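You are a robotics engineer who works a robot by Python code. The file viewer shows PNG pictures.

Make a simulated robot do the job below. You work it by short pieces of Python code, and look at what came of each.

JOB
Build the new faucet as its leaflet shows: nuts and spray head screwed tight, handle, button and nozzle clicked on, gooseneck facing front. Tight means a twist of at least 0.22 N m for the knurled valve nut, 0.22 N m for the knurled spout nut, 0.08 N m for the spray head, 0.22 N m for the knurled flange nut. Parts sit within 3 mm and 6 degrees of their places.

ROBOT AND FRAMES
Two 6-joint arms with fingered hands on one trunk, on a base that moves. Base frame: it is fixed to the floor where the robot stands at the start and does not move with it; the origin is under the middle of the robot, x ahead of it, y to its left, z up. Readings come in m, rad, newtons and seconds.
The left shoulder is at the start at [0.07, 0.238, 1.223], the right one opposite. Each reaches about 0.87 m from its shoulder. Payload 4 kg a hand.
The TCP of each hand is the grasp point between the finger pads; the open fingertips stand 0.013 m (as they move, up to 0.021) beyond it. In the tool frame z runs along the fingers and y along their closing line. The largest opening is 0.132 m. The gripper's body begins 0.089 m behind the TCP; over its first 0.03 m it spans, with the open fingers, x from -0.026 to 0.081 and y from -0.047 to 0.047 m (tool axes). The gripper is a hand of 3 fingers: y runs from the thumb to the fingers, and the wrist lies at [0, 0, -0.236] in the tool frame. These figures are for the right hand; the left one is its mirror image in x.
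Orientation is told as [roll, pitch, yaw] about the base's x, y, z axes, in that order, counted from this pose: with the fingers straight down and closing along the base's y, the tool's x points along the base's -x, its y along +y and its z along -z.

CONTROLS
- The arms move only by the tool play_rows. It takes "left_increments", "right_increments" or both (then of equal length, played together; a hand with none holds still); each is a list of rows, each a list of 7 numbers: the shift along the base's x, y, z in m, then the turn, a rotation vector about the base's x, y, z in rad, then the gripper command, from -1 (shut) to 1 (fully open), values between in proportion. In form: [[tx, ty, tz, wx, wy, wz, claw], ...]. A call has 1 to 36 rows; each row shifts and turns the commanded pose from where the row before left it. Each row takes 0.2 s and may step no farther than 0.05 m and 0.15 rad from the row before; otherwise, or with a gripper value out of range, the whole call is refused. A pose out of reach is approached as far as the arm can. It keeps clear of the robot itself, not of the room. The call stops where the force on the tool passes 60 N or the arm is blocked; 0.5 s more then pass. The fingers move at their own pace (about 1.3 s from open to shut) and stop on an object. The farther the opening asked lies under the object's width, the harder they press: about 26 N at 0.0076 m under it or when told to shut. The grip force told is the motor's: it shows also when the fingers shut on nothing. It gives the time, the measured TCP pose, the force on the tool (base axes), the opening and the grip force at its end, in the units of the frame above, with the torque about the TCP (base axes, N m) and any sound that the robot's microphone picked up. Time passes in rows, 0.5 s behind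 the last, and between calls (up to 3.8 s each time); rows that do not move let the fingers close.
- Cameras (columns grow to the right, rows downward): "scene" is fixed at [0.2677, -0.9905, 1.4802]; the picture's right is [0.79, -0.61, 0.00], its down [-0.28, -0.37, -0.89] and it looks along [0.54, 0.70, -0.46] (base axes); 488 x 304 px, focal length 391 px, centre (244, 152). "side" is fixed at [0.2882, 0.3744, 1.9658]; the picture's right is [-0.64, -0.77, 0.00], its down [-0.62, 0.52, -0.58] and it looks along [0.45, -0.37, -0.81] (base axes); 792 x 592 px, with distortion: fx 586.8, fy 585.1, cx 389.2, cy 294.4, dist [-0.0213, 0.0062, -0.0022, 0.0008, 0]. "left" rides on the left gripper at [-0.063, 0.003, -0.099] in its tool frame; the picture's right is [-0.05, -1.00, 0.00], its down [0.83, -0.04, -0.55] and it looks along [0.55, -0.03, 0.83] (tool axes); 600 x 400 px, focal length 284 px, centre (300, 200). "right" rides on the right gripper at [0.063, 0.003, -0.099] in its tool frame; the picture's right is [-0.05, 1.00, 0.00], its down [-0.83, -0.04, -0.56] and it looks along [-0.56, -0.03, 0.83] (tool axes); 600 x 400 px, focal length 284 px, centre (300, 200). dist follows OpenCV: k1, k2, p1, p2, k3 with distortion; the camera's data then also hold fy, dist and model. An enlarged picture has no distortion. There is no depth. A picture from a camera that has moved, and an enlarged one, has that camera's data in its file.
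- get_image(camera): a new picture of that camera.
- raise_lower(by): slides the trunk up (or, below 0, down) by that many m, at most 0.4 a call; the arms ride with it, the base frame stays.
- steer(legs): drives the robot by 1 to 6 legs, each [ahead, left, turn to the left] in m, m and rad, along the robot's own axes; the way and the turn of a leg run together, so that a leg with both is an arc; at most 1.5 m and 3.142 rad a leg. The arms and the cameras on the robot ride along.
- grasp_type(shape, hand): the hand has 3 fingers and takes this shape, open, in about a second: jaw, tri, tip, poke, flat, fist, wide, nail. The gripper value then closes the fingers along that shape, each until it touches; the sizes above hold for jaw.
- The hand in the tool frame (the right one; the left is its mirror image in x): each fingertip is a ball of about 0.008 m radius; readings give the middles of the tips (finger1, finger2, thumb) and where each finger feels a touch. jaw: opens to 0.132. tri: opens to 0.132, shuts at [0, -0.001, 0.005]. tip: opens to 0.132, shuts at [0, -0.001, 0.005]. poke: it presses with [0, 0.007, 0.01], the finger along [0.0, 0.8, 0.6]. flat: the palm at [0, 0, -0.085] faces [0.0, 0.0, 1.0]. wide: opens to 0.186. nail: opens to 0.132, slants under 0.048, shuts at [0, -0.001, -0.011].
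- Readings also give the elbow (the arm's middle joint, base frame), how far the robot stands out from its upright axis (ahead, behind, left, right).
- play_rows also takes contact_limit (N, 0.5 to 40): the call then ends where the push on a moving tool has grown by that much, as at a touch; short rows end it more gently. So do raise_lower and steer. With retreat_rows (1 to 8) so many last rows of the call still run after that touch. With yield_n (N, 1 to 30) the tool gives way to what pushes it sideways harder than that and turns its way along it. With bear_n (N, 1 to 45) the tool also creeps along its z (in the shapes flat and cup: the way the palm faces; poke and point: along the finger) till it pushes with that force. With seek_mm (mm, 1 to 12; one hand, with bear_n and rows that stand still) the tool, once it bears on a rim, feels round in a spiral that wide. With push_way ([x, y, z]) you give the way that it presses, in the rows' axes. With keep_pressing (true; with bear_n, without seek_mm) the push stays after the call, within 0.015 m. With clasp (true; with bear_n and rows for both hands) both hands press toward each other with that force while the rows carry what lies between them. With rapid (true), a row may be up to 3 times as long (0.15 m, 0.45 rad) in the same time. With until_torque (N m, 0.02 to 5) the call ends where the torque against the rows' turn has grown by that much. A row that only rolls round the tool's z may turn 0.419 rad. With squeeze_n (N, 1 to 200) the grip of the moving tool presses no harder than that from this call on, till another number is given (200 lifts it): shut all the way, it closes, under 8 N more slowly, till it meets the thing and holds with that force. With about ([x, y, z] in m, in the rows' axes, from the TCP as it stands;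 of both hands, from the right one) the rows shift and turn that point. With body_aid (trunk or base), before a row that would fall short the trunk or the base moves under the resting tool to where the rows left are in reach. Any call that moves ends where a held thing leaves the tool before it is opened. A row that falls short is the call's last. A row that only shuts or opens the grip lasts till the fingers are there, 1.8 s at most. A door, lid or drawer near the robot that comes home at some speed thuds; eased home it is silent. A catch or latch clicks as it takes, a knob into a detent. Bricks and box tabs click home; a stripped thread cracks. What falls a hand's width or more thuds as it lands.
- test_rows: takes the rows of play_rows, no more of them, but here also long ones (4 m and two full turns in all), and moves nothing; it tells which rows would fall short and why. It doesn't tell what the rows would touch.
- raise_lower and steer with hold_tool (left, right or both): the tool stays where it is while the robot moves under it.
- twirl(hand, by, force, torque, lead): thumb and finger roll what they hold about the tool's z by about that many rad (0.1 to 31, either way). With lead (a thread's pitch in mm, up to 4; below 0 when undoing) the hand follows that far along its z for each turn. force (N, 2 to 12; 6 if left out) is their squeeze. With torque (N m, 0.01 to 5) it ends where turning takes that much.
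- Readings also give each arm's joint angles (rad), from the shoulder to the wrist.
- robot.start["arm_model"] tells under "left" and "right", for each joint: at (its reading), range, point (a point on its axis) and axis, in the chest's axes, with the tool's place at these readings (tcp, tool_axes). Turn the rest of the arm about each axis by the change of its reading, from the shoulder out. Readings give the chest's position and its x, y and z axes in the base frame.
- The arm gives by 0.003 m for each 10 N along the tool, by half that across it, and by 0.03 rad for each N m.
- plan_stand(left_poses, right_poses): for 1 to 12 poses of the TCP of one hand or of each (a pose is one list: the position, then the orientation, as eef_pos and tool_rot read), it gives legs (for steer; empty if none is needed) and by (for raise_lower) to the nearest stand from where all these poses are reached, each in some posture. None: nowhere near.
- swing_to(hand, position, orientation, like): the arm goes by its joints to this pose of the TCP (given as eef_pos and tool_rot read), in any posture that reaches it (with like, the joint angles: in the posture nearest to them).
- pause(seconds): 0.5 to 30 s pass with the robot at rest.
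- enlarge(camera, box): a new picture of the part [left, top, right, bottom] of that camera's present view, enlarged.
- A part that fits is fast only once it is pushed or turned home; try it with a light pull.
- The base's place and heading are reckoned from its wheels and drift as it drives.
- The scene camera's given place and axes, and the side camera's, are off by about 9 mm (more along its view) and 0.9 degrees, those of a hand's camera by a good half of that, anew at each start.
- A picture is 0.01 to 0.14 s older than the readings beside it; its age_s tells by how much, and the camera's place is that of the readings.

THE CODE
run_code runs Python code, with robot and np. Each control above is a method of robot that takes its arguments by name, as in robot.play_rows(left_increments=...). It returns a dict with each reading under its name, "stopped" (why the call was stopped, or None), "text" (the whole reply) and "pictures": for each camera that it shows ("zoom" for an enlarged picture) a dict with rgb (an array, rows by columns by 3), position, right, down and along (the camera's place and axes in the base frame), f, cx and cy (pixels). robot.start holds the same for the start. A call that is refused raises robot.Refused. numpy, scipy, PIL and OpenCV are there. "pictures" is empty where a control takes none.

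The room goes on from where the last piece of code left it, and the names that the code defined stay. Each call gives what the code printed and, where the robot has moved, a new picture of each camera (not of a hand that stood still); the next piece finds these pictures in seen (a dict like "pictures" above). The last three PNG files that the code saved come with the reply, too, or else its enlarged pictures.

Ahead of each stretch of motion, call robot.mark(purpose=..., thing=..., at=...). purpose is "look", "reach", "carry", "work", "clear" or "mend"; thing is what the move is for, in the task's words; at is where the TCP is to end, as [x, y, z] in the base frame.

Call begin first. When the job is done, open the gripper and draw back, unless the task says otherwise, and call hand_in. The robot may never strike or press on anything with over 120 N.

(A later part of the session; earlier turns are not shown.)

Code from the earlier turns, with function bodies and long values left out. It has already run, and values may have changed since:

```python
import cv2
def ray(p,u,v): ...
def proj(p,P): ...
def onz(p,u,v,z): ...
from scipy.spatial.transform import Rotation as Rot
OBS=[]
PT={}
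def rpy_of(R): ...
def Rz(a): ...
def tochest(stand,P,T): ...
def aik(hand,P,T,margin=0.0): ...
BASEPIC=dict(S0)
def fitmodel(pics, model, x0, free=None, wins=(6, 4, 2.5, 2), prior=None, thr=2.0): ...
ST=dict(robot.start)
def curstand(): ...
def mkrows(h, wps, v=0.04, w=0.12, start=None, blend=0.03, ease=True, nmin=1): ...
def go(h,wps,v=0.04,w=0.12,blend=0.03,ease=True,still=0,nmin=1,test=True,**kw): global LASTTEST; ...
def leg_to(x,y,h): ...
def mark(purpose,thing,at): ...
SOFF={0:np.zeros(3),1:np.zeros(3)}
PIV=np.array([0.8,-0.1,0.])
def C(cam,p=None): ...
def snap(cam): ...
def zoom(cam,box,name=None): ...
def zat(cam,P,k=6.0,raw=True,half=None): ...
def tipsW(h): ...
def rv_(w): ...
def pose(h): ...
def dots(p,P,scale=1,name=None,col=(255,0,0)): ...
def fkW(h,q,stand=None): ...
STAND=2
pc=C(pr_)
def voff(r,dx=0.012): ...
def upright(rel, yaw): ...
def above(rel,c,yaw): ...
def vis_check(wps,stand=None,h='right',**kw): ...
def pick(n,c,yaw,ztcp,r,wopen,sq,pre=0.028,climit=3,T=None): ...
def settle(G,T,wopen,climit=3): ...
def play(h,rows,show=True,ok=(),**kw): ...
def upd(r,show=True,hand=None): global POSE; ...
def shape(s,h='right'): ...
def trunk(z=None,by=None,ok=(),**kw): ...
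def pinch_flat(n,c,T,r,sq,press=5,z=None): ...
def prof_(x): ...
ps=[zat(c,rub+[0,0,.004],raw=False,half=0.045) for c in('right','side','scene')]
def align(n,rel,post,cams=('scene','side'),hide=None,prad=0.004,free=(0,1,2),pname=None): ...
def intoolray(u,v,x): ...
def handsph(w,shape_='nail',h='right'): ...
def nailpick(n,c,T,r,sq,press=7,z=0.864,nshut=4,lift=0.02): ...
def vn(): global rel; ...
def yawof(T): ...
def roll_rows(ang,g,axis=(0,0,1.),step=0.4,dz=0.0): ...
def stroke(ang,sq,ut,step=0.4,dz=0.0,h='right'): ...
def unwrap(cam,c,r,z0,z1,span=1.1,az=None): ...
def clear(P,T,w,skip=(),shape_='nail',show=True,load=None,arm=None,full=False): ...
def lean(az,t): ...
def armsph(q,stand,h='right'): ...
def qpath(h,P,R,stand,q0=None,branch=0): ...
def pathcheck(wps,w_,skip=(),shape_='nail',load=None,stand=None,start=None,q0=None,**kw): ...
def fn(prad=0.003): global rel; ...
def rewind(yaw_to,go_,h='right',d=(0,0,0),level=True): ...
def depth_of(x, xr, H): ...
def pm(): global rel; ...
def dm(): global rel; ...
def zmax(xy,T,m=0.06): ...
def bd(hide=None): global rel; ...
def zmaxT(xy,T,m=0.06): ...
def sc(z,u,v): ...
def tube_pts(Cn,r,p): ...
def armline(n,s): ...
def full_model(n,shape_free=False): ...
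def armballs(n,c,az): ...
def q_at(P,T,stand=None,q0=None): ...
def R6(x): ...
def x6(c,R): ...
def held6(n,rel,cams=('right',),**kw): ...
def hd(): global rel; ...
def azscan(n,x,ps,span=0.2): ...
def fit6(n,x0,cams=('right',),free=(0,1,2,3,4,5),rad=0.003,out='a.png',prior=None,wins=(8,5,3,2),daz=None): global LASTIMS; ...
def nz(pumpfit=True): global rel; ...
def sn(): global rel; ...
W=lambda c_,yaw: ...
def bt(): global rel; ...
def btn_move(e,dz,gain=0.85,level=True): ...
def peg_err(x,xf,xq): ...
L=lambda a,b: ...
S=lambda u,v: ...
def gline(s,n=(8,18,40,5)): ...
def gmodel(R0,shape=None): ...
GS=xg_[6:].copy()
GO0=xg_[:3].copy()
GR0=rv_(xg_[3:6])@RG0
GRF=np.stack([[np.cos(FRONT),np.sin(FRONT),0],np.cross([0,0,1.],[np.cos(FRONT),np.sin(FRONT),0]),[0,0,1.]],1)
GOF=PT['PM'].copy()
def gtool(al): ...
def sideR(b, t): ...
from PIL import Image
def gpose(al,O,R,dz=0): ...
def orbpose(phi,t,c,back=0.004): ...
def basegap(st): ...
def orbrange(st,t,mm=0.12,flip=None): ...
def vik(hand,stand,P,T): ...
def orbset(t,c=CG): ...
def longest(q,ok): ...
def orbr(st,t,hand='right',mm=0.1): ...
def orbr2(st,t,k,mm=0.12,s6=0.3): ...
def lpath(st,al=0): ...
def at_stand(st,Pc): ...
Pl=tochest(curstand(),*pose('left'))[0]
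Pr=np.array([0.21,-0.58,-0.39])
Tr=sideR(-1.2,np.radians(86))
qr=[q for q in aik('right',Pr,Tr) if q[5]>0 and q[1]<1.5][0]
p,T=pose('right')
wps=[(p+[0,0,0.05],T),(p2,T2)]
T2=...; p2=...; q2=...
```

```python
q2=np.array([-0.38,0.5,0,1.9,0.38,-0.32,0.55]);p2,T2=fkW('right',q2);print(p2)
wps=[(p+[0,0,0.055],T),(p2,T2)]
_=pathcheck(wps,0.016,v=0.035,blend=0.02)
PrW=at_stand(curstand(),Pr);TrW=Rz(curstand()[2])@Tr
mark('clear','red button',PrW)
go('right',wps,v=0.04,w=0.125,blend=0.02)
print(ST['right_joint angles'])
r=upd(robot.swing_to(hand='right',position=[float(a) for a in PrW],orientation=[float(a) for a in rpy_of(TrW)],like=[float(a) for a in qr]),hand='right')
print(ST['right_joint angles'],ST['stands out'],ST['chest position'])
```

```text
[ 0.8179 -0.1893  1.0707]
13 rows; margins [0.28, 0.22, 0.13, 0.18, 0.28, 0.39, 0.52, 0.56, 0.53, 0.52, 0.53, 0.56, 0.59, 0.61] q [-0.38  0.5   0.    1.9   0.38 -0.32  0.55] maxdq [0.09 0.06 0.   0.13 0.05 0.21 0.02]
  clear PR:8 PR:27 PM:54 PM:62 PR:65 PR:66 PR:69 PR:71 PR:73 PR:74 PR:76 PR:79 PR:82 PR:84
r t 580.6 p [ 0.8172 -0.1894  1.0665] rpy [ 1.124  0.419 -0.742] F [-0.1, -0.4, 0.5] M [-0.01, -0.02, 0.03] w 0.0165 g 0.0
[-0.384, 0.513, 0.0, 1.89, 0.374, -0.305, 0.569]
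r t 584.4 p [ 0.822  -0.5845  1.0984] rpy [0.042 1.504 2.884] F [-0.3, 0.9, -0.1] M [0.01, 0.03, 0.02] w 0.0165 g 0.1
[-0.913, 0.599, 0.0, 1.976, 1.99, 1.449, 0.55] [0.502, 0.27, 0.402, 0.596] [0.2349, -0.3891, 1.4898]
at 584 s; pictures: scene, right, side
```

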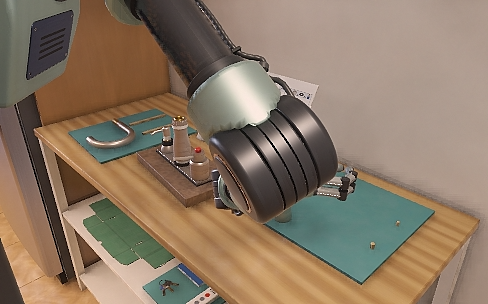

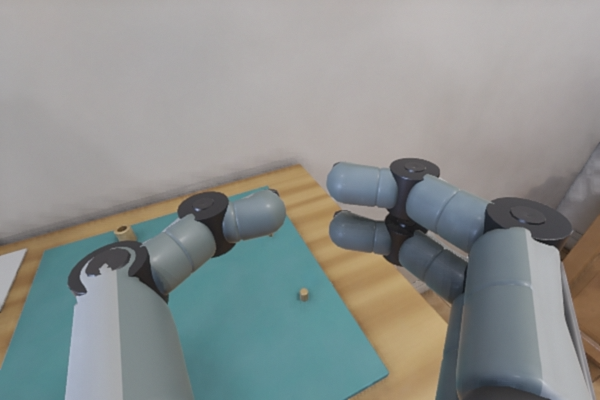

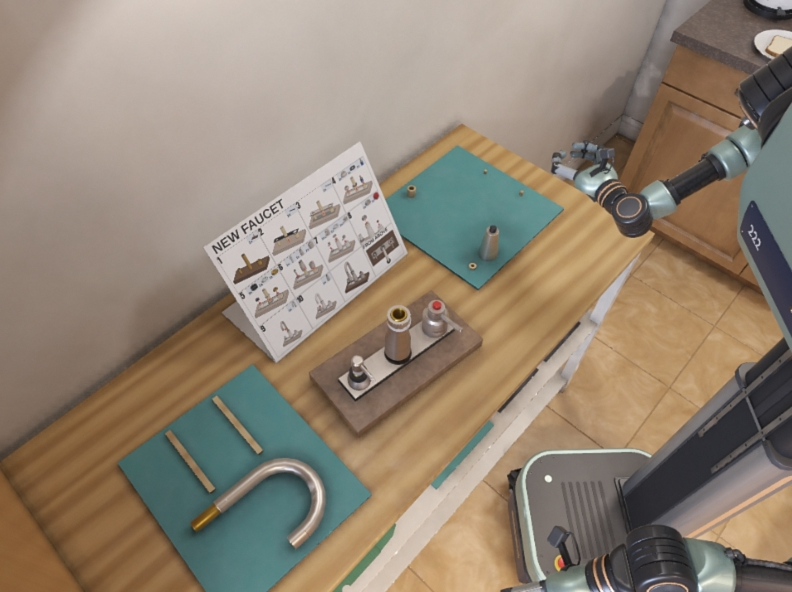

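```python
snap('side');snap('scene')
z1=zoom('side',[255,255,387,354]);z2=zoom('side',[320,205,430,287]);z3=zat('side',PT['PM']+[0,0,-.06],half=.13);z4=zat('scene',PT['PM']+[0,0,-.06],half=.11)
Image.fromarray(np.hstack([z1['rgb'],z2['rgb']])).save('a.png')
Image.fromarray(np.hstack([z3['rgb'],cv2.resize(z4['rgb'],(950,592),interpolation=cv2.INTER_CUBIC)])).save('b.png')
ps=C('side',BASEPIC['side']);pc=C('scene',BASEPIC['scene'])
print('cabinet corner',onz(ps,673,36,0.9),'cab foot',onz(ps,650,228,0.0),onz(ps,750,290,0.0))
print('fridge foot',onz(pc,62,283,0.0),onz(pc,50,276,0.03),onz(pc,0,215,0.03),'table corner',onz(pc,34,129,0.863))
```

```text
Traceback (most recent call last):
  File "code218", line 4, in <module>
    Image.fromarray(np.hstack([z3['rgb'],cv2.resize(z4['rgb'],(950,592),interpolation=cv2.INTER_CUBIC)])).save('b.png')
                    ~~~~~~~~~^^^^^^^^^^^^^^^^^^^^^^^^^^^^^^^^^^^^^^^^^^^^^^^^^^^^^^^^^^^^^^^^^^^^^^^^^^^
ValueError: all the input array dimensions except for the concatenation axis must match exactly, but along dimension 0, the array at index 0 has size 588 and the array at index 1 has size 592
at 584 s; pictures: a.png
```

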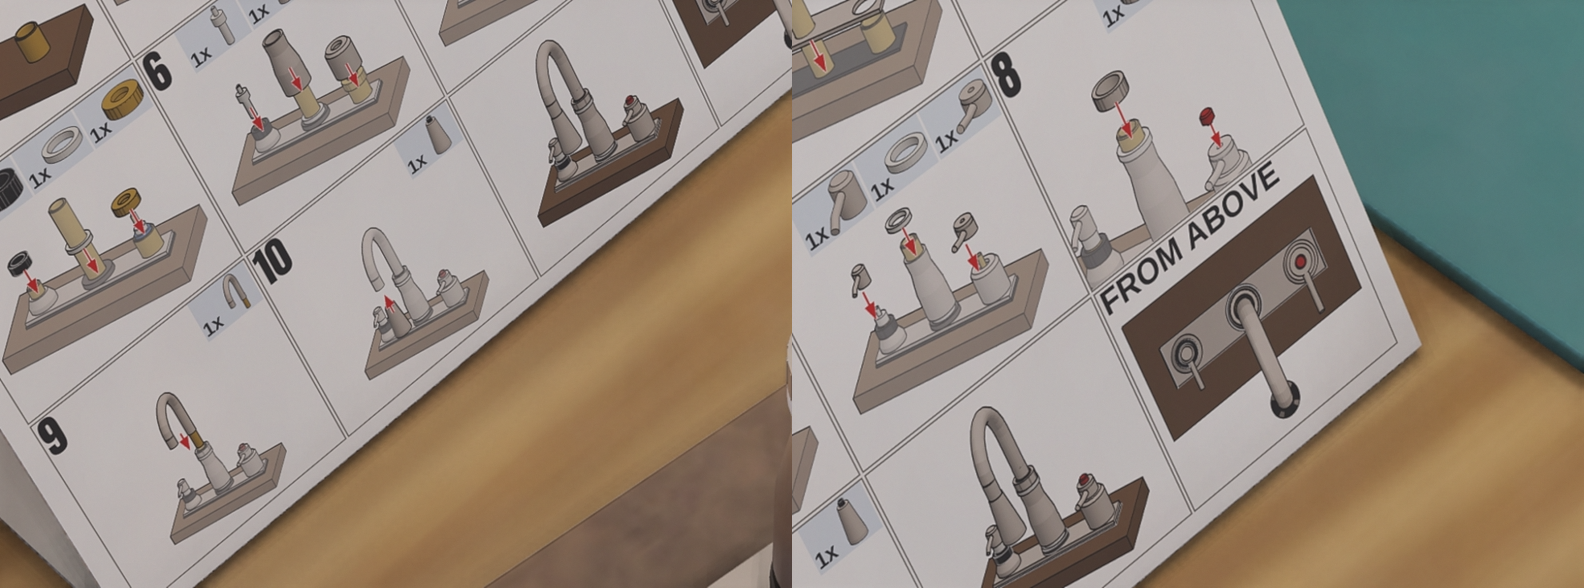

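```python
def side_by(ims,name='a.png',H=560):
    Image.fromarray(np.hstack([cv2.resize(i,(int(i.shape[1]*H/i.shape[0]),H),interpolation=cv2.INTER_CUBIC) for i in ims])).save(name)
side_by([z3['rgb'],z4['rgb']],'b.png')
ps=C('side',BASEPIC['side']);pc=C('scene',BASEPIC['scene'])
print('cabinet corner',onz(ps,673,36,0.9),'cab foot',onz(ps,650,228,0.0),onz(ps,750,290,0.0))
print('fridge foot',onz(pc,62,283,0.0),onz(pc,50,276,0.03),onz(pc,0,215,0.03),'table corner',onz(pc,34,129,0.863))
SA=(0.15,-0.03,-0.17,1.49);print(lpath(SA)[0]);leg=leg_to(*SA[:3]);print(leg)
x0,y0,h0=ST['robot x, y, heading']
for s in np.linspace(0,1,9):
    th=leg[2]*s;V=np.eye(2)*s if s==0 else np.array([[np.sin(th),-(1-np.cos(th))],[1-np.cos(th),np.sin(th)]])/leg[2]
    d=Rz(h0)[:2,:2]@V@leg[:2];st=(x0+d[0],y0+d[1],h0+th,1.49)
    print(np.round(st,3),'gap %.3f'%basegap(st),'L',at_stand(st,Pl).round(2),'R',at_stand(st,Pr).round(2))
```

```text
cabinet corner [ 1.095  -1.5238  0.9   ] cab foot [ 0.9092 -1.6794  0.    ] [ 0.4282 -1.7136  0.    ]
fridge foot [0.3848 0.7177 0.    ] [0.3462 0.7688 0.03  ] [0.2203 1.5043 0.03  ] table corner [0.4413 0.633  0.863 ]
0.44
[0.04726376444549255, 0.3850747583711455, -1.0670000000000002]
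[ 0.238 -0.389  0.897  1.49 ] gap 0.008 L [0.26 0.17 1.03] R [ 0.82 -0.59  1.1 ]
[ 0.207 -0.352  0.764  1.49 ] gap 0.035 L [0.31 0.2  1.03] R [ 0.76 -0.63  1.1 ]
[ 0.181 -0.312  0.63   1.49 ] gap 0.062 L [0.35 0.23 1.03] R [ 0.69 -0.66  1.1 ]
[ 0.16  -0.268  0.497  1.49 ] gap 0.088 L [0.4  0.24 1.03] R [ 0.62 -0.68  1.1 ]
[ 0.145 -0.222  0.363  1.49 ] gap 0.113 L [0.45 0.25 1.03] R [ 0.55 -0.69  1.1 ]
[ 0.137 -0.174  0.23   1.49 ] gap 0.137 L [0.5  0.25 1.03] R [ 0.47 -0.69  1.1 ]
[ 0.135 -0.125  0.097  1.49 ] gap 0.150 L [0.56 0.25 1.03] R [ 0.4  -0.68  1.1 ]
[ 0.139 -0.077 -0.037  1.49 ] gap 0.116 L [0.61 0.24 1.03] R [ 0.33 -0.66  1.1 ]
[ 0.15 -0.03 -0.17  1.49] gap 0.080 L [0.65 0.22 1.03] R [ 0.26 -0.64  1.1 ]
at 584 s; pictures: b.png
```

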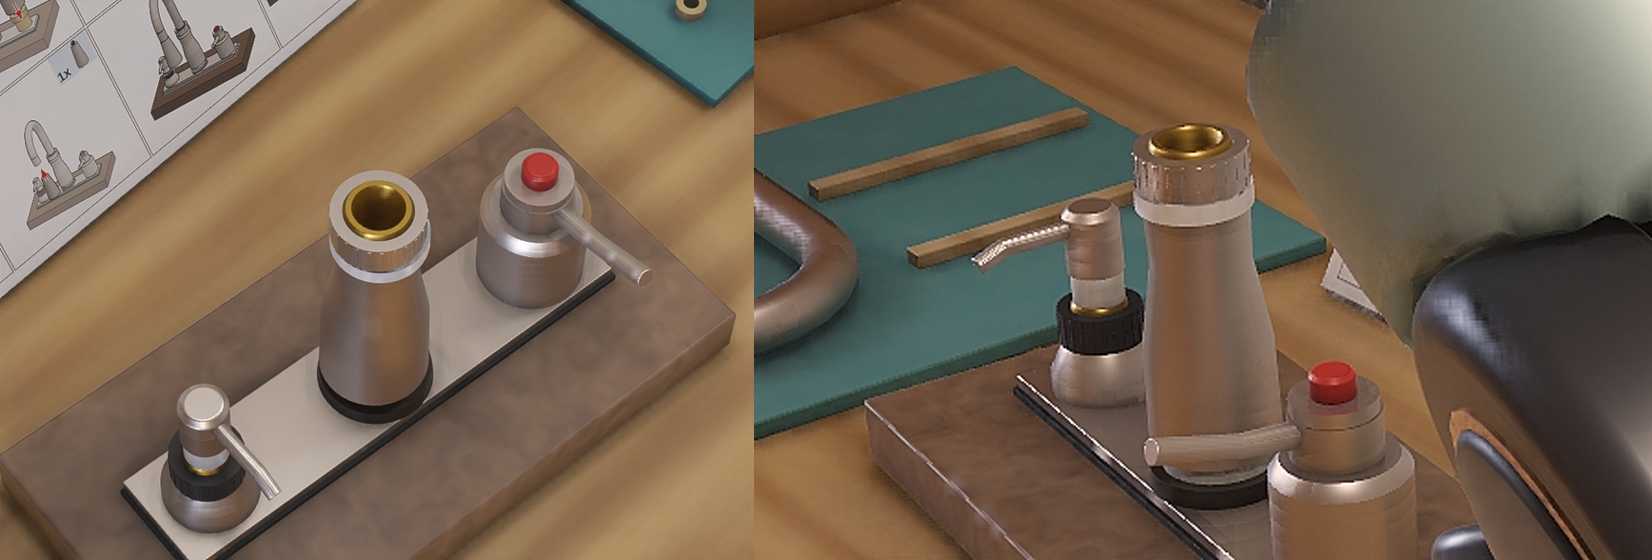

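```python
mark('reach','gooseneck',gpose(0,GO0,GR0)[0])
r=upd(robot.steer(legs=[leg]))
print(ST['robot x, y, heading'],ST['chest position'],ST['stands out'])
SOFF[STAND]=np.zeros(3);STAND+=1
```

```text
l t 587.7 p [0.649  0.2148 1.034 ] rpy [ 0.774  0.035 -1.579] F [0.8, 0.4, 0.2] M [0.01, -0.02, 0.01] w 0.0602 g 0.0
r t 587.7 p [ 0.2629 -0.648   1.0992] rpy [0.048 1.501 1.832] F [0.4, -0.4, 0.1] M [-0.02, 0.03, -0.02] w 0.0165 g 0.1
[0.14, -0.0369, -0.161] [0.146, -0.0367, 1.4912] [0.502, 0.26, 0.401, 0.597]
at 588 s; pictures: scene, right, left, side
```

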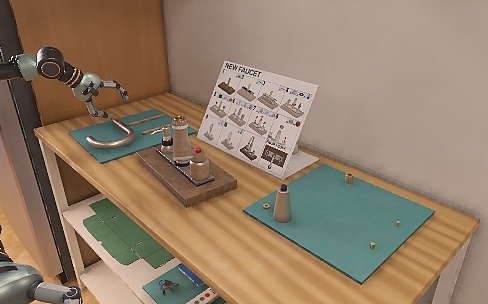

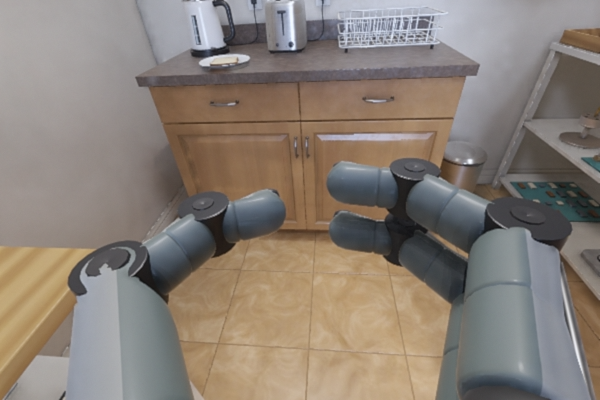

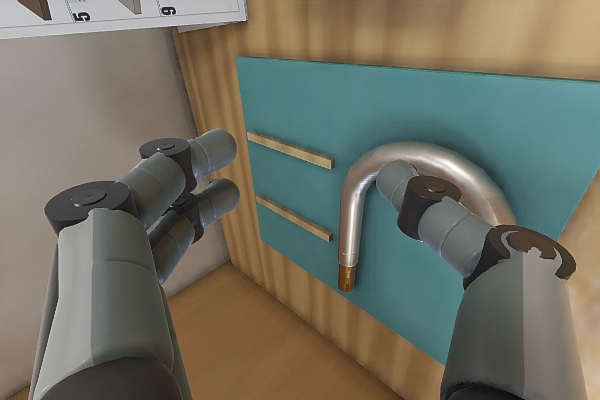

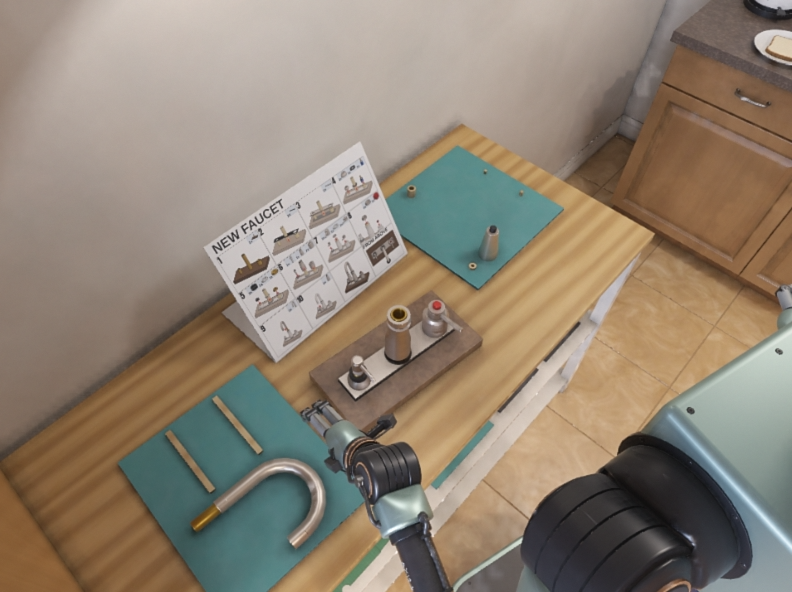

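```python
print(PIV)
print([ (o[0],o[2],o[1]['stand'],o[1]['pose']) for o in OBS if o[0]=='left'])
print({k:PT[k] for k in ['mL_fl','mL_fr','mL_nr','L0','L1','L2','L3']})
snap('left');pl_=C('left',BASEPIC['left'])
zg=zat('left',GO0+GR0@[.07,0,.06],half=.14);pg=C(zg)
md=gmodel(GR0,GS);P0=md(np.r_[GO0,0,0,0],pg)[0]
im=dots(pg,P0)
zc=zat('left',PT['mL_fr'],half=.04);pc_=C(zc);im2=dots(pc_,np.array([PT['mL_fr']]))
side_by([im,im2],'a.png',600)
```

```text
[ 0.8 -0.1  0. ]
[('left', 'g_nr', 1, 3), ('left', 'g_fr', 1, 3), ('left', 'g_fl', 1, 3), ('left', 'g_nl', 1, 3), ('left', 'p_nr', 1, 3), ('left', 'p_nl', 1, 3), ('left', 'p_fl', 1, 3), ('left', 'gL', 1, 3), ('left', 'gM', 1, 3), ('left', 'gR', 1, 3), ('left', 'pL', 1, 3), ('left', 'pM', 1, 3), ('left', 'pR', 1, 3), ('left', 'gM', 1, 4), ('left', 'gR', 1, 4), ('left', 'gL', 1, 4), ('left', 'PM', 1, 9), ('left', 'PR', 1, 10), ('left', 'PR', 1, 12), ('left', 'pM', 1, 13), ('left', 'pR', 1, 13), ('left', 'pL', 1, 13)]
{'mL_fl': array([0.9163, 0.5294, 0.8665]), 'mL_fr': array([0.9378, 0.2116, 0.8665]), 'mL_nr': array([0.5584, 0.1874, 0.8665]), 'L0': array([1.0587, 0.1876, 1.1252]), 'L1': array([ 1.1109, -0.2293,  1.1252]), 'L2': array([ 0.9638, -0.2479,  0.8642]), 'L3': array([0.9108, 0.1686, 0.8642])}
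at 588 s; pictures: a.png
```

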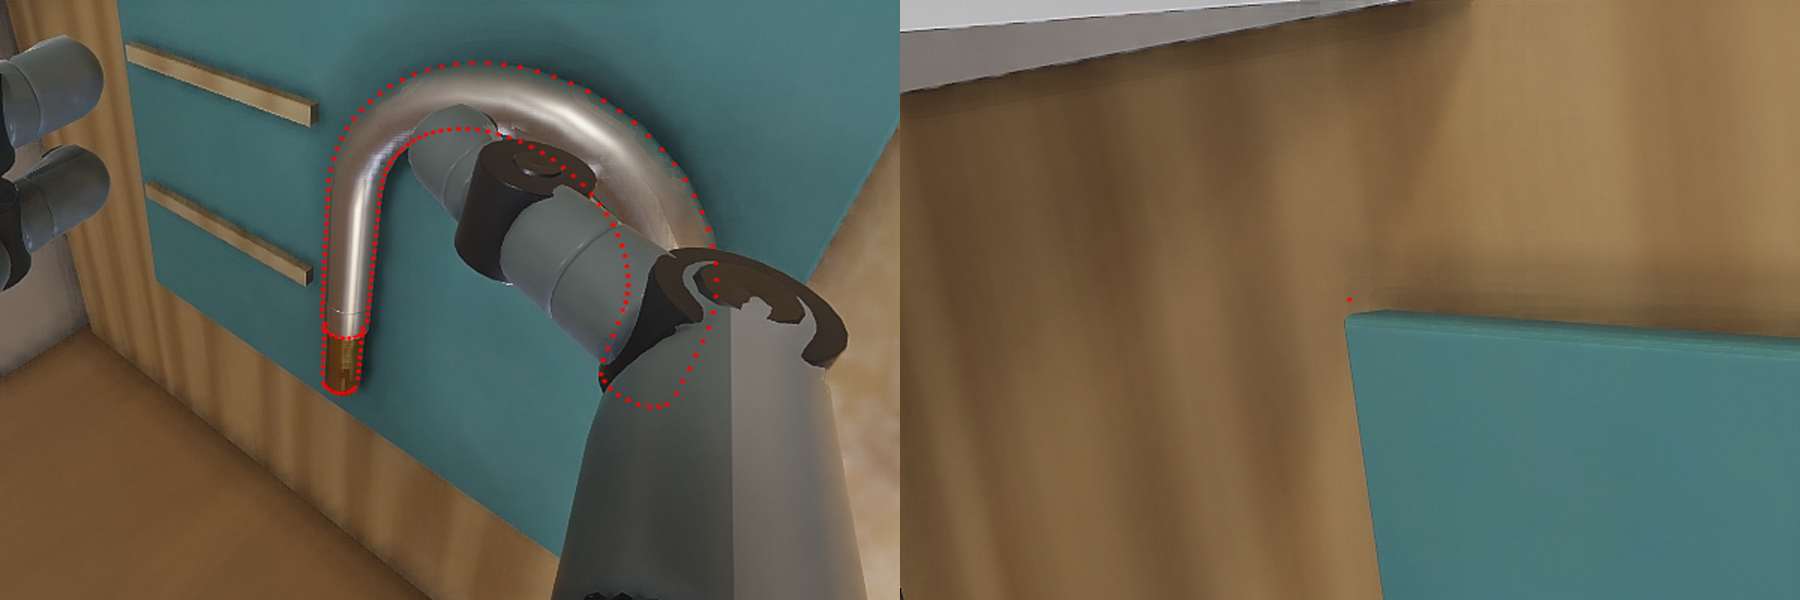

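```python
pg0,Tg0=gpose(0,GO0,GR0)
mark('reach','gooseneck',pg0)
shape('wide','left');print(ST['left_fingertips'])
go('left',[(pg0+[0,0.001,0.04],Tg0,1.0)],v=0.035,w=0.13)
print(ST['left_fingertips'],ST['left_joint angles'])
```

```text
l t 588.6 p [0.6498 0.2165 1.0339] rpy [ 0.774  0.033 -1.577] F [-0.2, -1.1, 0.3] M [0.01, -0.01, -0.01] w 0.1483 g 0.0
[[-0.0127, 0.101, -0.0121], [0.0119, 0.0986, -0.01], [0.0007, -0.0964, -0.0095]]
l t 591.4 p [0.6494 0.3372 0.9144] rpy [ 0.001  0.002 -1.505] F [-0.5, -0.3, -0.8] M [0.03, -0.01, 0.03] w 0.1859 g 0.0
[[-0.0122, 0.1028, -0.0129], [0.012, 0.1035, -0.0123], [-0.0003, -0.1028, -0.0166]] [0.124, 0.497, 0.0, 1.293, 0.496, -1.449, 0.089]
at 591 s; pictures: scene, left, side
```

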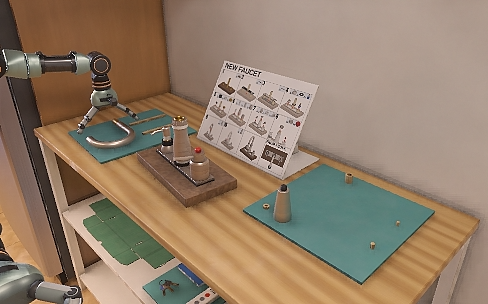

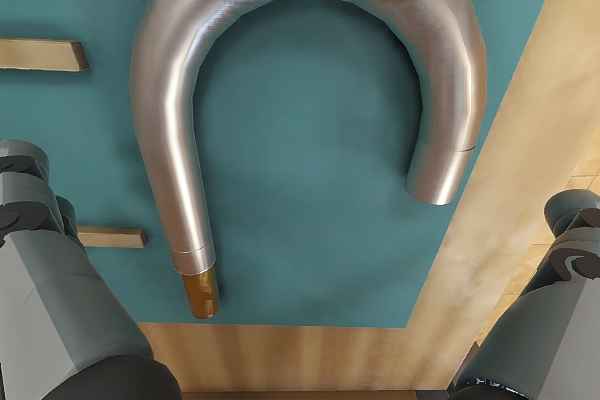

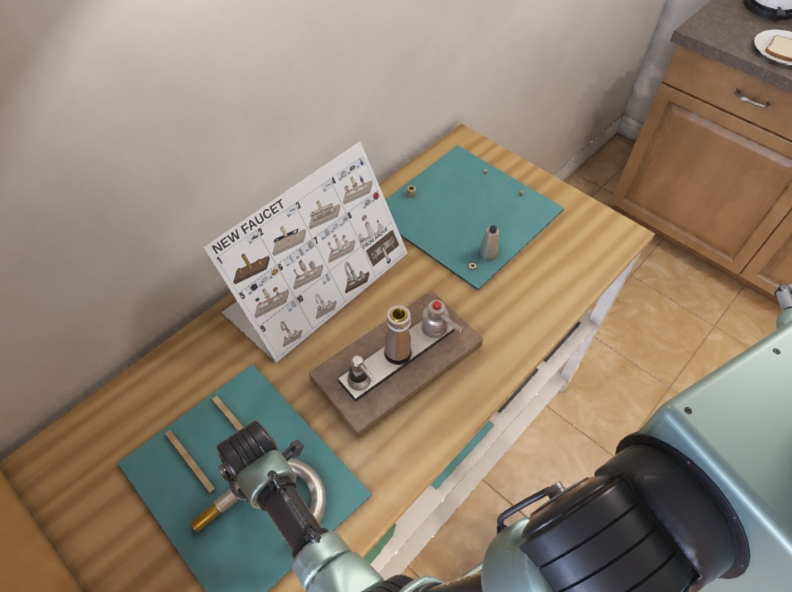

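```python
def gvis(md):   # keep only the points inside the picture
    def f(x,p):
        P,Q=md(x,p);k=id(p)
        if k not in f.m:
            uv=proj(p,P);H,W=p['rgb'].shape[:2];f.m[k]=(uv[:,0]>8)&(uv[:,0]<W-8)&(uv[:,1]>8)&(uv[:,1]<H-8)
        return P[f.m[k]],Q[f.m[k]]
    f.m={};return f
snap('left');pa=C('left',BASEPIC['left'])
zs=[C(zoom('left',b)) for b in([90,0,330,160],[110,165,350,325],[290,0,530,160],[300,70,540,230])]
md=gvis(gmodel(GR0,GS))
x,m,fr=fitmodel([pa],md,np.r_[GO0,0,0,0],wins=(10,6,4));print(x,(x[:3]-GO0)*1000,m,fr)
x,m,fr=fitmodel(zs,gvis(gmodel(GR0,GS)),x,wins=(6,4,3));print(x,(x[:3]-GO0)*1000,m,fr)
xg=x.copy()
md2=gvis(gmodel(GR0));x2,m,fr=fitmodel(zs,md2,np.r_[x,GS],free=[0,1,2,3,4,5,6,7,8,9,11],wins=(4,3));print(x2,m,fr)
ims=[dots(p,md2(x2,p)[0]) for p in zs]
Image.fromarray(np.vstack([np.hstack(ims[::2]),np.hstack(ims[1::2])])).save('a.png')
```

```text
[ 0.7133  0.4233  0.8842  0.0063 -0.0024  0.0033] [0.5032 0.9067 0.9526] 0.2659063022665979 0.9402985074626866
[ 0.7133  0.4234  0.8842  0.0065 -0.0034  0.0036] [0.4852 0.9956 0.9406] 0.5164485722877559 0.6733333333333333
[ 0.713   0.4218  0.8852  0.0168 -0.0026  0.009   0.0484  0.0108  0.0131  0.0881  0.0699  0.0302] 0.22888178122653352 0.7880794701986755
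at 591 s; pictures: a.png
```

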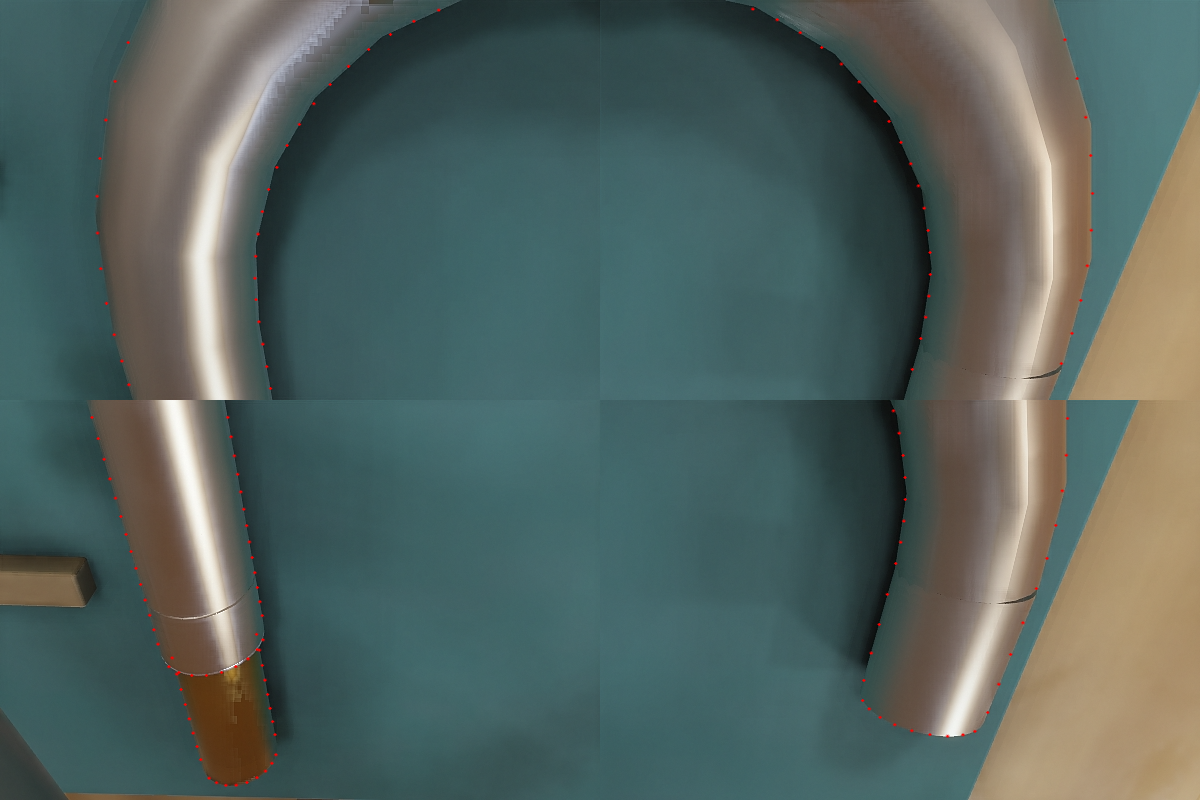

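```python
snap('scene');snap('side')
p,T=pose('left');z1=zat('scene',p+[0,0,.02],half=.085);q1=C(z1)
z2=zat('side',p+[0,0,.02],half=.1);q2=C(z2)
side_by([dots(q1,tipsW('left')),dots(q2,tipsW('left'))],'a.png',620)
za=zoom('left',[0,110,180,230]);zb=zoom('left',[420,160,600,280])
side_by([dots(C(za),tipsW('left')),dots(C(zb),tipsW('left'))],'b.png',450)
```

```text
at 591 s; pictures: a.png, b.png
```

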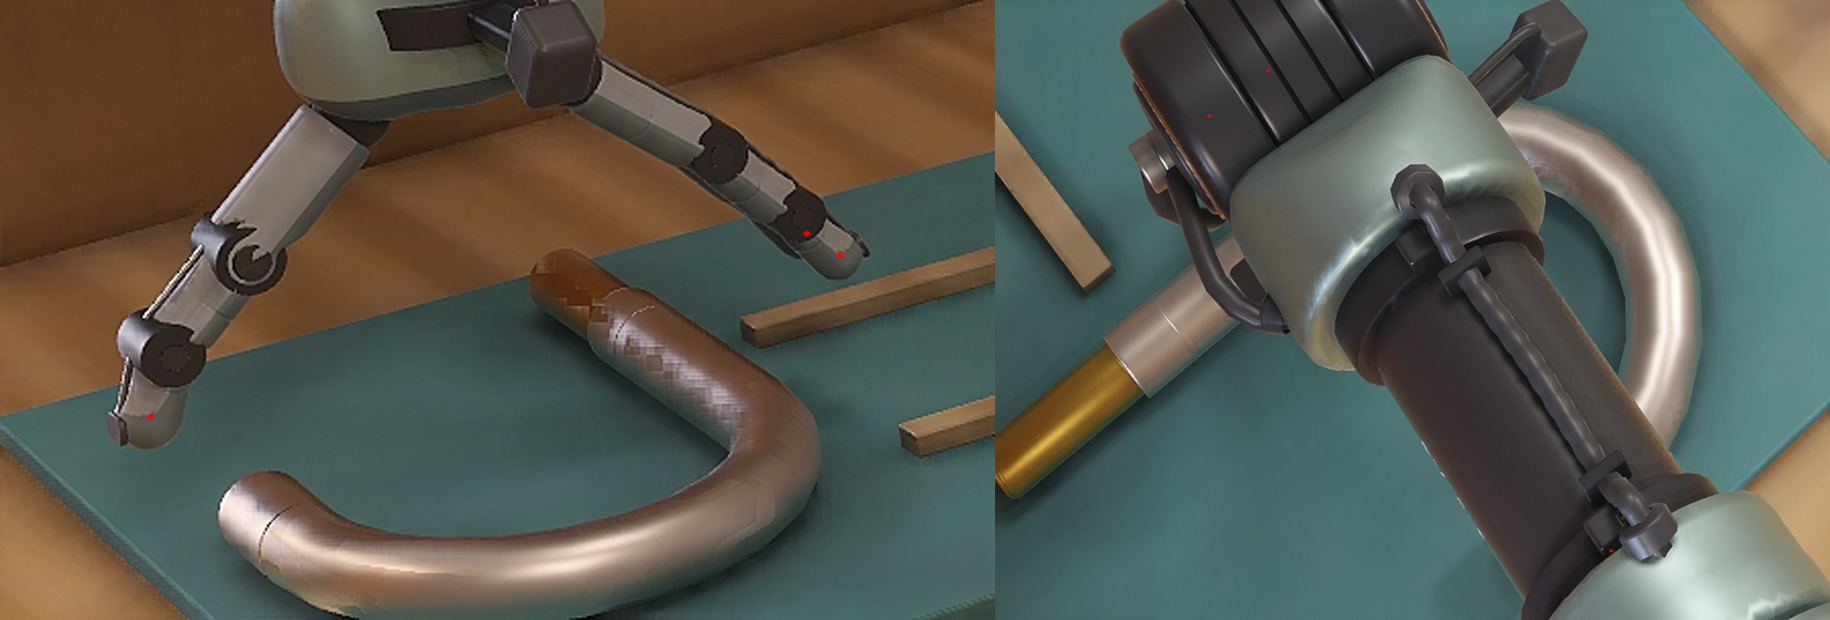

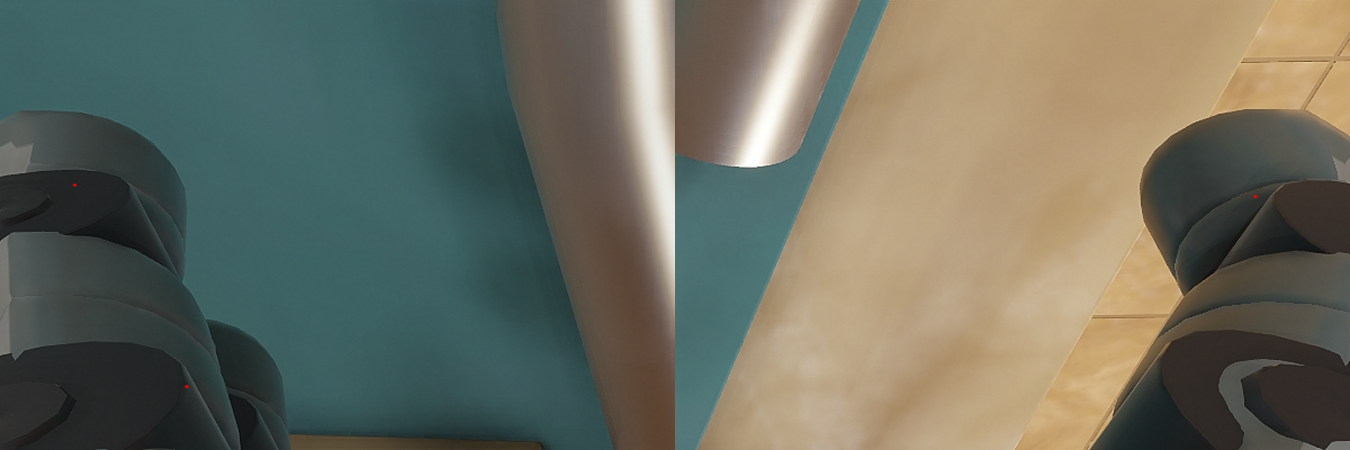

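```python
p,T=pose('left');k=q1['rgb'].shape[0]/620
def onplane(u,v,xt):
    o,d=ray(q1,u*k,v*k);o=(o-p)@T;d=d@T;return o+d*(xt-o[0])/d[0]
th=[onplane(253,265,-.009),onplane(175,357,-.009),onplane(151,417,0)]
fi=[onplane(727,157,-.021),onplane(808,218,-.021),onplane(840,256,-.012)]
for L in(th,fi):
    print(np.round(L,4));d=np.diff(np.array(L),axis=0);print(np.degrees(np.arctan2(np.abs(d[:,1]),d[:,2])).round(1),np.hypot(d[:,1],d[:,2]).round(4))
```

```text
[[-0.009  -0.0693 -0.0564]
 [-0.009  -0.0954 -0.0358]
 [ 0.     -0.1027 -0.0164]]
[51.6 20.7] [0.0332 0.0207]
[[-0.021   0.068  -0.0567]
 [-0.021   0.0902 -0.0313]
 [-0.012   0.1025 -0.0127]]
[41.2 33.5] [0.0338 0.0223]
at 591 s; pictures: none, as the robot has not moved
```

```python
GO1=xg[:3]-[0,0,0.0004];GR1=Rz(xg[5])@GR0
ZG=0.079
def jtool(al=0):
    tz=np.array([0,1.,0]);ty=np.array([-1.,0,0]);T=np.stack([np.cross(ty,tz),ty,tz],1);return np.array([0,0,ZG])-tz*0.002,T
def jpose(O,R,dz=0):
    p,T=jtool();return O+R@p+[0,0,dz],R@T
p0,T0=jpose(GO1,GR1);p1,T1=jpose(GOF,GRF);print(p0,rpy_of(T0),p1,rpy_of(T1))
for z in(1.49,1.42):
    st=curstand()[:3]+(z,)
    rows,P,R=mkrows('left',[(p0+[0,0,.08],T0),(p1+[0,0.03,.075],T1),(p1+[0,0,.06],T1),(p1,T1)],start=(p0,T0,0))
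    q0=[q for q in aik('left',*tochest(st,p0,T0),-.3) if q[1]<1.57 and q[5]<0][0]
    Q,m=qpath('left',P,R,st,q0);print(z,m.tolist(),Q[0].round(2),Q[-1].round(2))
```

```text
solution.py:74: UserWarning: Gimbal lock detected. Setting third angle to zero since it is not possible to uniquely determine all angles.
[0.7186 0.3446 0.8858] [ 0.0002 -0.0001 -1.5032] [ 0.7457 -0.031   1.1301] [-1.5811 -1.5708  0.    ]
1.49 [0.32, 0.47, 0.54, 0.45, 0.41, 0.38, 0.37, 0.36, 0.36, 0.36, 0.37, 0.38, 0.4, 0.41, 0.43, 0.45, 0.47, 0.47, 0.43, 0.34] [ 0.51  0.41  0.    0.67  0.37 -1.24 -0.1 ] [ 0.59  0.17  0.    0.69  1.72 -1.56 -0.28]
1.42 [0.51, 0.44, 0.34, 0.27, 0.25, 0.23, 0.23, 0.24, 0.26, 0.28, 0.3, 0.33, 0.37, 0.4, 0.44, 0.47, 0.5, 0.5, 0.49, 0.49] [ 0.41  0.48  0.    1.04  0.44 -1.5  -0.01] [ 0.51  0.2   0.    1.04  1.74 -1.52 -0.01]
at 591 s; pictures: none, as the robot has not moved
```

```python
clw=lambda w: float(np.clip(2*w/0.186-1,-1,1))
mark('reach','gooseneck',p0)
p,T=pose('left')
go('left',[(p0+[0,0,0.031],T0,clw(0.056)),(p0+[0,0,0.001],T0,clw(0.056))],v=0.011,w=0.1,blend=0.012)
print(ST['left_fingertips'],ST['left_touch'],ST['chest position'])
```

```text
l t 594.1 p [0.7188 0.3439 0.8849] rpy [-0.006 -0.005 -1.505] F [-0.4, -0.2, -0.5] M [-0.03, 0.0, -0.01] w 0.0531 g 0.1
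[[-0.0127, 0.0309, 0.0054], [0.0125, 0.0309, 0.0038], [-0.0003, -0.0378, 0.004]] None [0.1481, -0.0366, 1.4909]
at 594 s; pictures: scene, left, side
```

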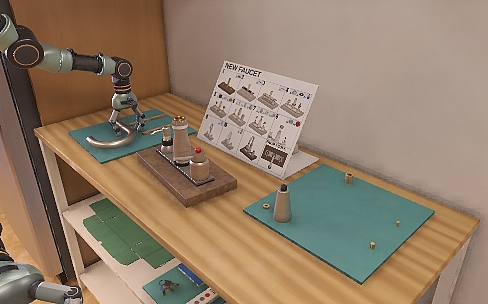

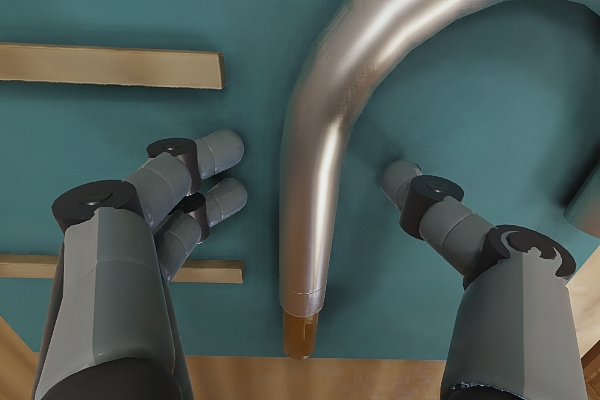

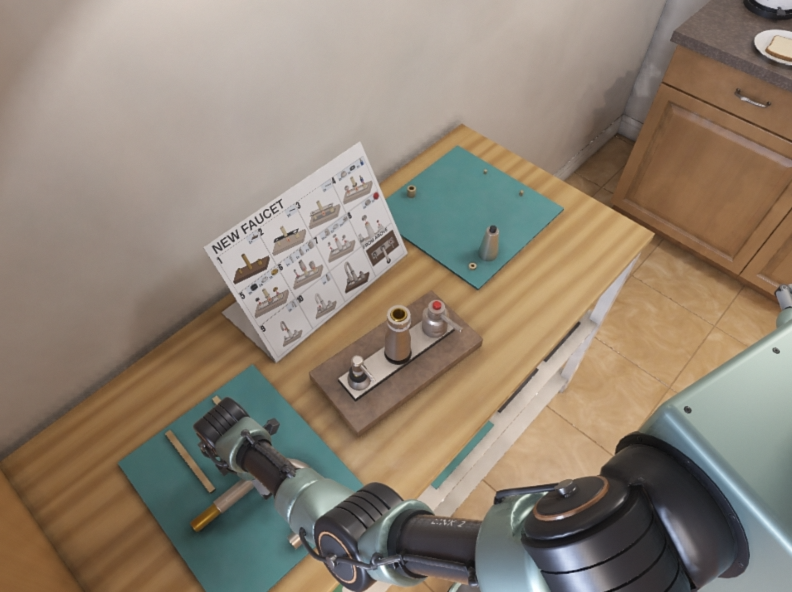

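```python
def gfit(cams,O,R,zooms=None,free=None,wins=(8,5,3),prior=None,out='a.png',hidef=None):
    ps=[]
    for c in cams:
        if c=='left': ps+= [C(zoom('left',b)) for b in zooms]
        else: ps.append(C(zat(c,O+R@[.07,0,.05],half=.125)))
    md=gvis(gmodel(R,GS));x,m,fr=fitmodel(ps,md,np.r_[O,0,0,0],wins=wins,free=free,prior=prior)
    ims=[dots(p,md(x,p)[0]) for p in ps]
    if out: side_by(ims,out,int(min(560,1950/len(ims)/1.55)))
    return x[:3],rv_(x[3:6])@R,m,fr
snap('left')
O_,R_,m,fr=gfit(['left'],GO1,GR1,zooms=[[180,0,600,280],[200,200,440,360]])
p,T=pose('left');print((O_-GO1)*1000,Rot.from_matrix(R_@GR1.T).as_rotvec(),m,fr)
print('tube centre in tool',(O_+R_@[0,0,ZG]-p)@T)
pa=C('left',BASEPIC['left'])
def ontool(pc,u,v,xt):
    o,d=ray(pc,u,v);o=(o-p)@T;d=d@T;return o+d*(xt-o[0])/d[0]
print('finger joints',ontool(pa,172,147,-.0215),ontool(pa,93,194,-.0225),'thumb',ontool(pa,438,187,-.009),ontool(pa,527,242,-.01))
```

```text
[-1.1779 -0.0877 -0.3757] [-0.0116 -0.0059  0.0007] 0.22834922974382896 0.7857142857142857
tube centre in tool [ 0.0007 -0.0013  0.0006]
finger joints [-0.0215  0.0456 -0.0179] [-0.0225  0.0525 -0.0484] thumb [-0.009  -0.0471 -0.016 ] [-0.01   -0.0593 -0.046 ]
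at 594 s; pictures: a.png
```

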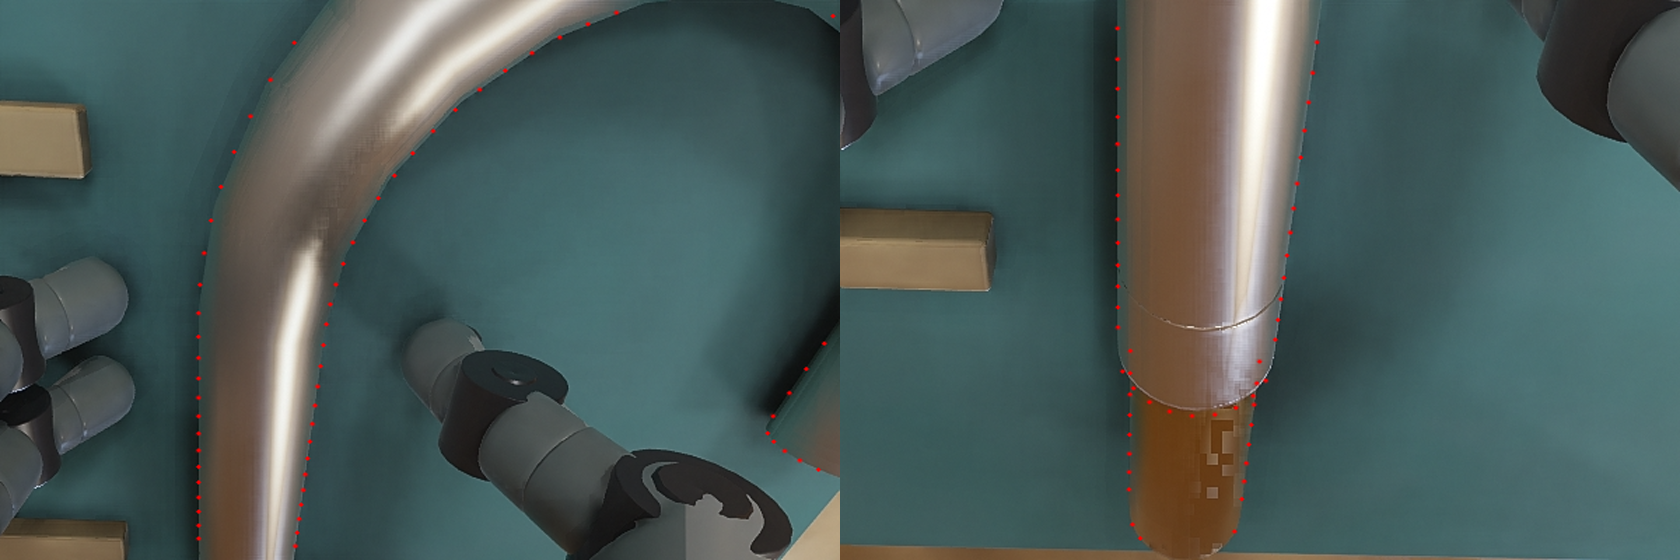

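```python
F0=np.mean([np.array(ST['left_wrist_force'])],0)
rows=[[0,0,0.0015,0,0,0,clw(0.046)],[0,0,0.001,0,0,0,clw(0.036)],[0,0,0,0,0,0,-1.0],[0,0,0,0,0,0,-1.0],[0,0,0,0,0,0,-1.0]]
play('left',rows,squeeze_n=26)
print(ST['left_fingertips'],ST['left_touch'],ST.get('left_mean force'))
snap('left');O_,R_,m,fr=gfit(['left'],O_,R_,zooms=[[180,0,600,280],[200,200,440,360]])
p,T=pose('left');print((O_-GO1)*1000,Rot.from_matrix(R_@GR1.T).as_rotvec(),m,fr)
print('tube centre in tool',(O_+R_@[0,0,ZG]-p)@T)
```

```text
l t 596.2 p [0.7174 0.345  0.8877] rpy [-0.006 -0.005 -1.504] F [0.7, 0.0, -0.2] M [0.0, -0.02, -0.02] w 0.0223 g 25.5
[[-0.0112, 0.0182, 0.005], [0.0124, 0.0178, 0.0054], [0.0, -0.019, 0.0036]] [[-0.0106, 0.0135, 0.0045], [0.0117, 0.0134, 0.0054], [0.0, -0.0138, 0.0038]] [-0.17, -0.16, -0.6]
[-2.2878  0.6215  0.3002] [-0.0058 -0.0092  0.0036] 0.2875270222452825 0.7711864406779662
tube centre in tool [ 0.0003 -0.0007  0.0031]
at 596 s; pictures: scene, left, side, a.png
```

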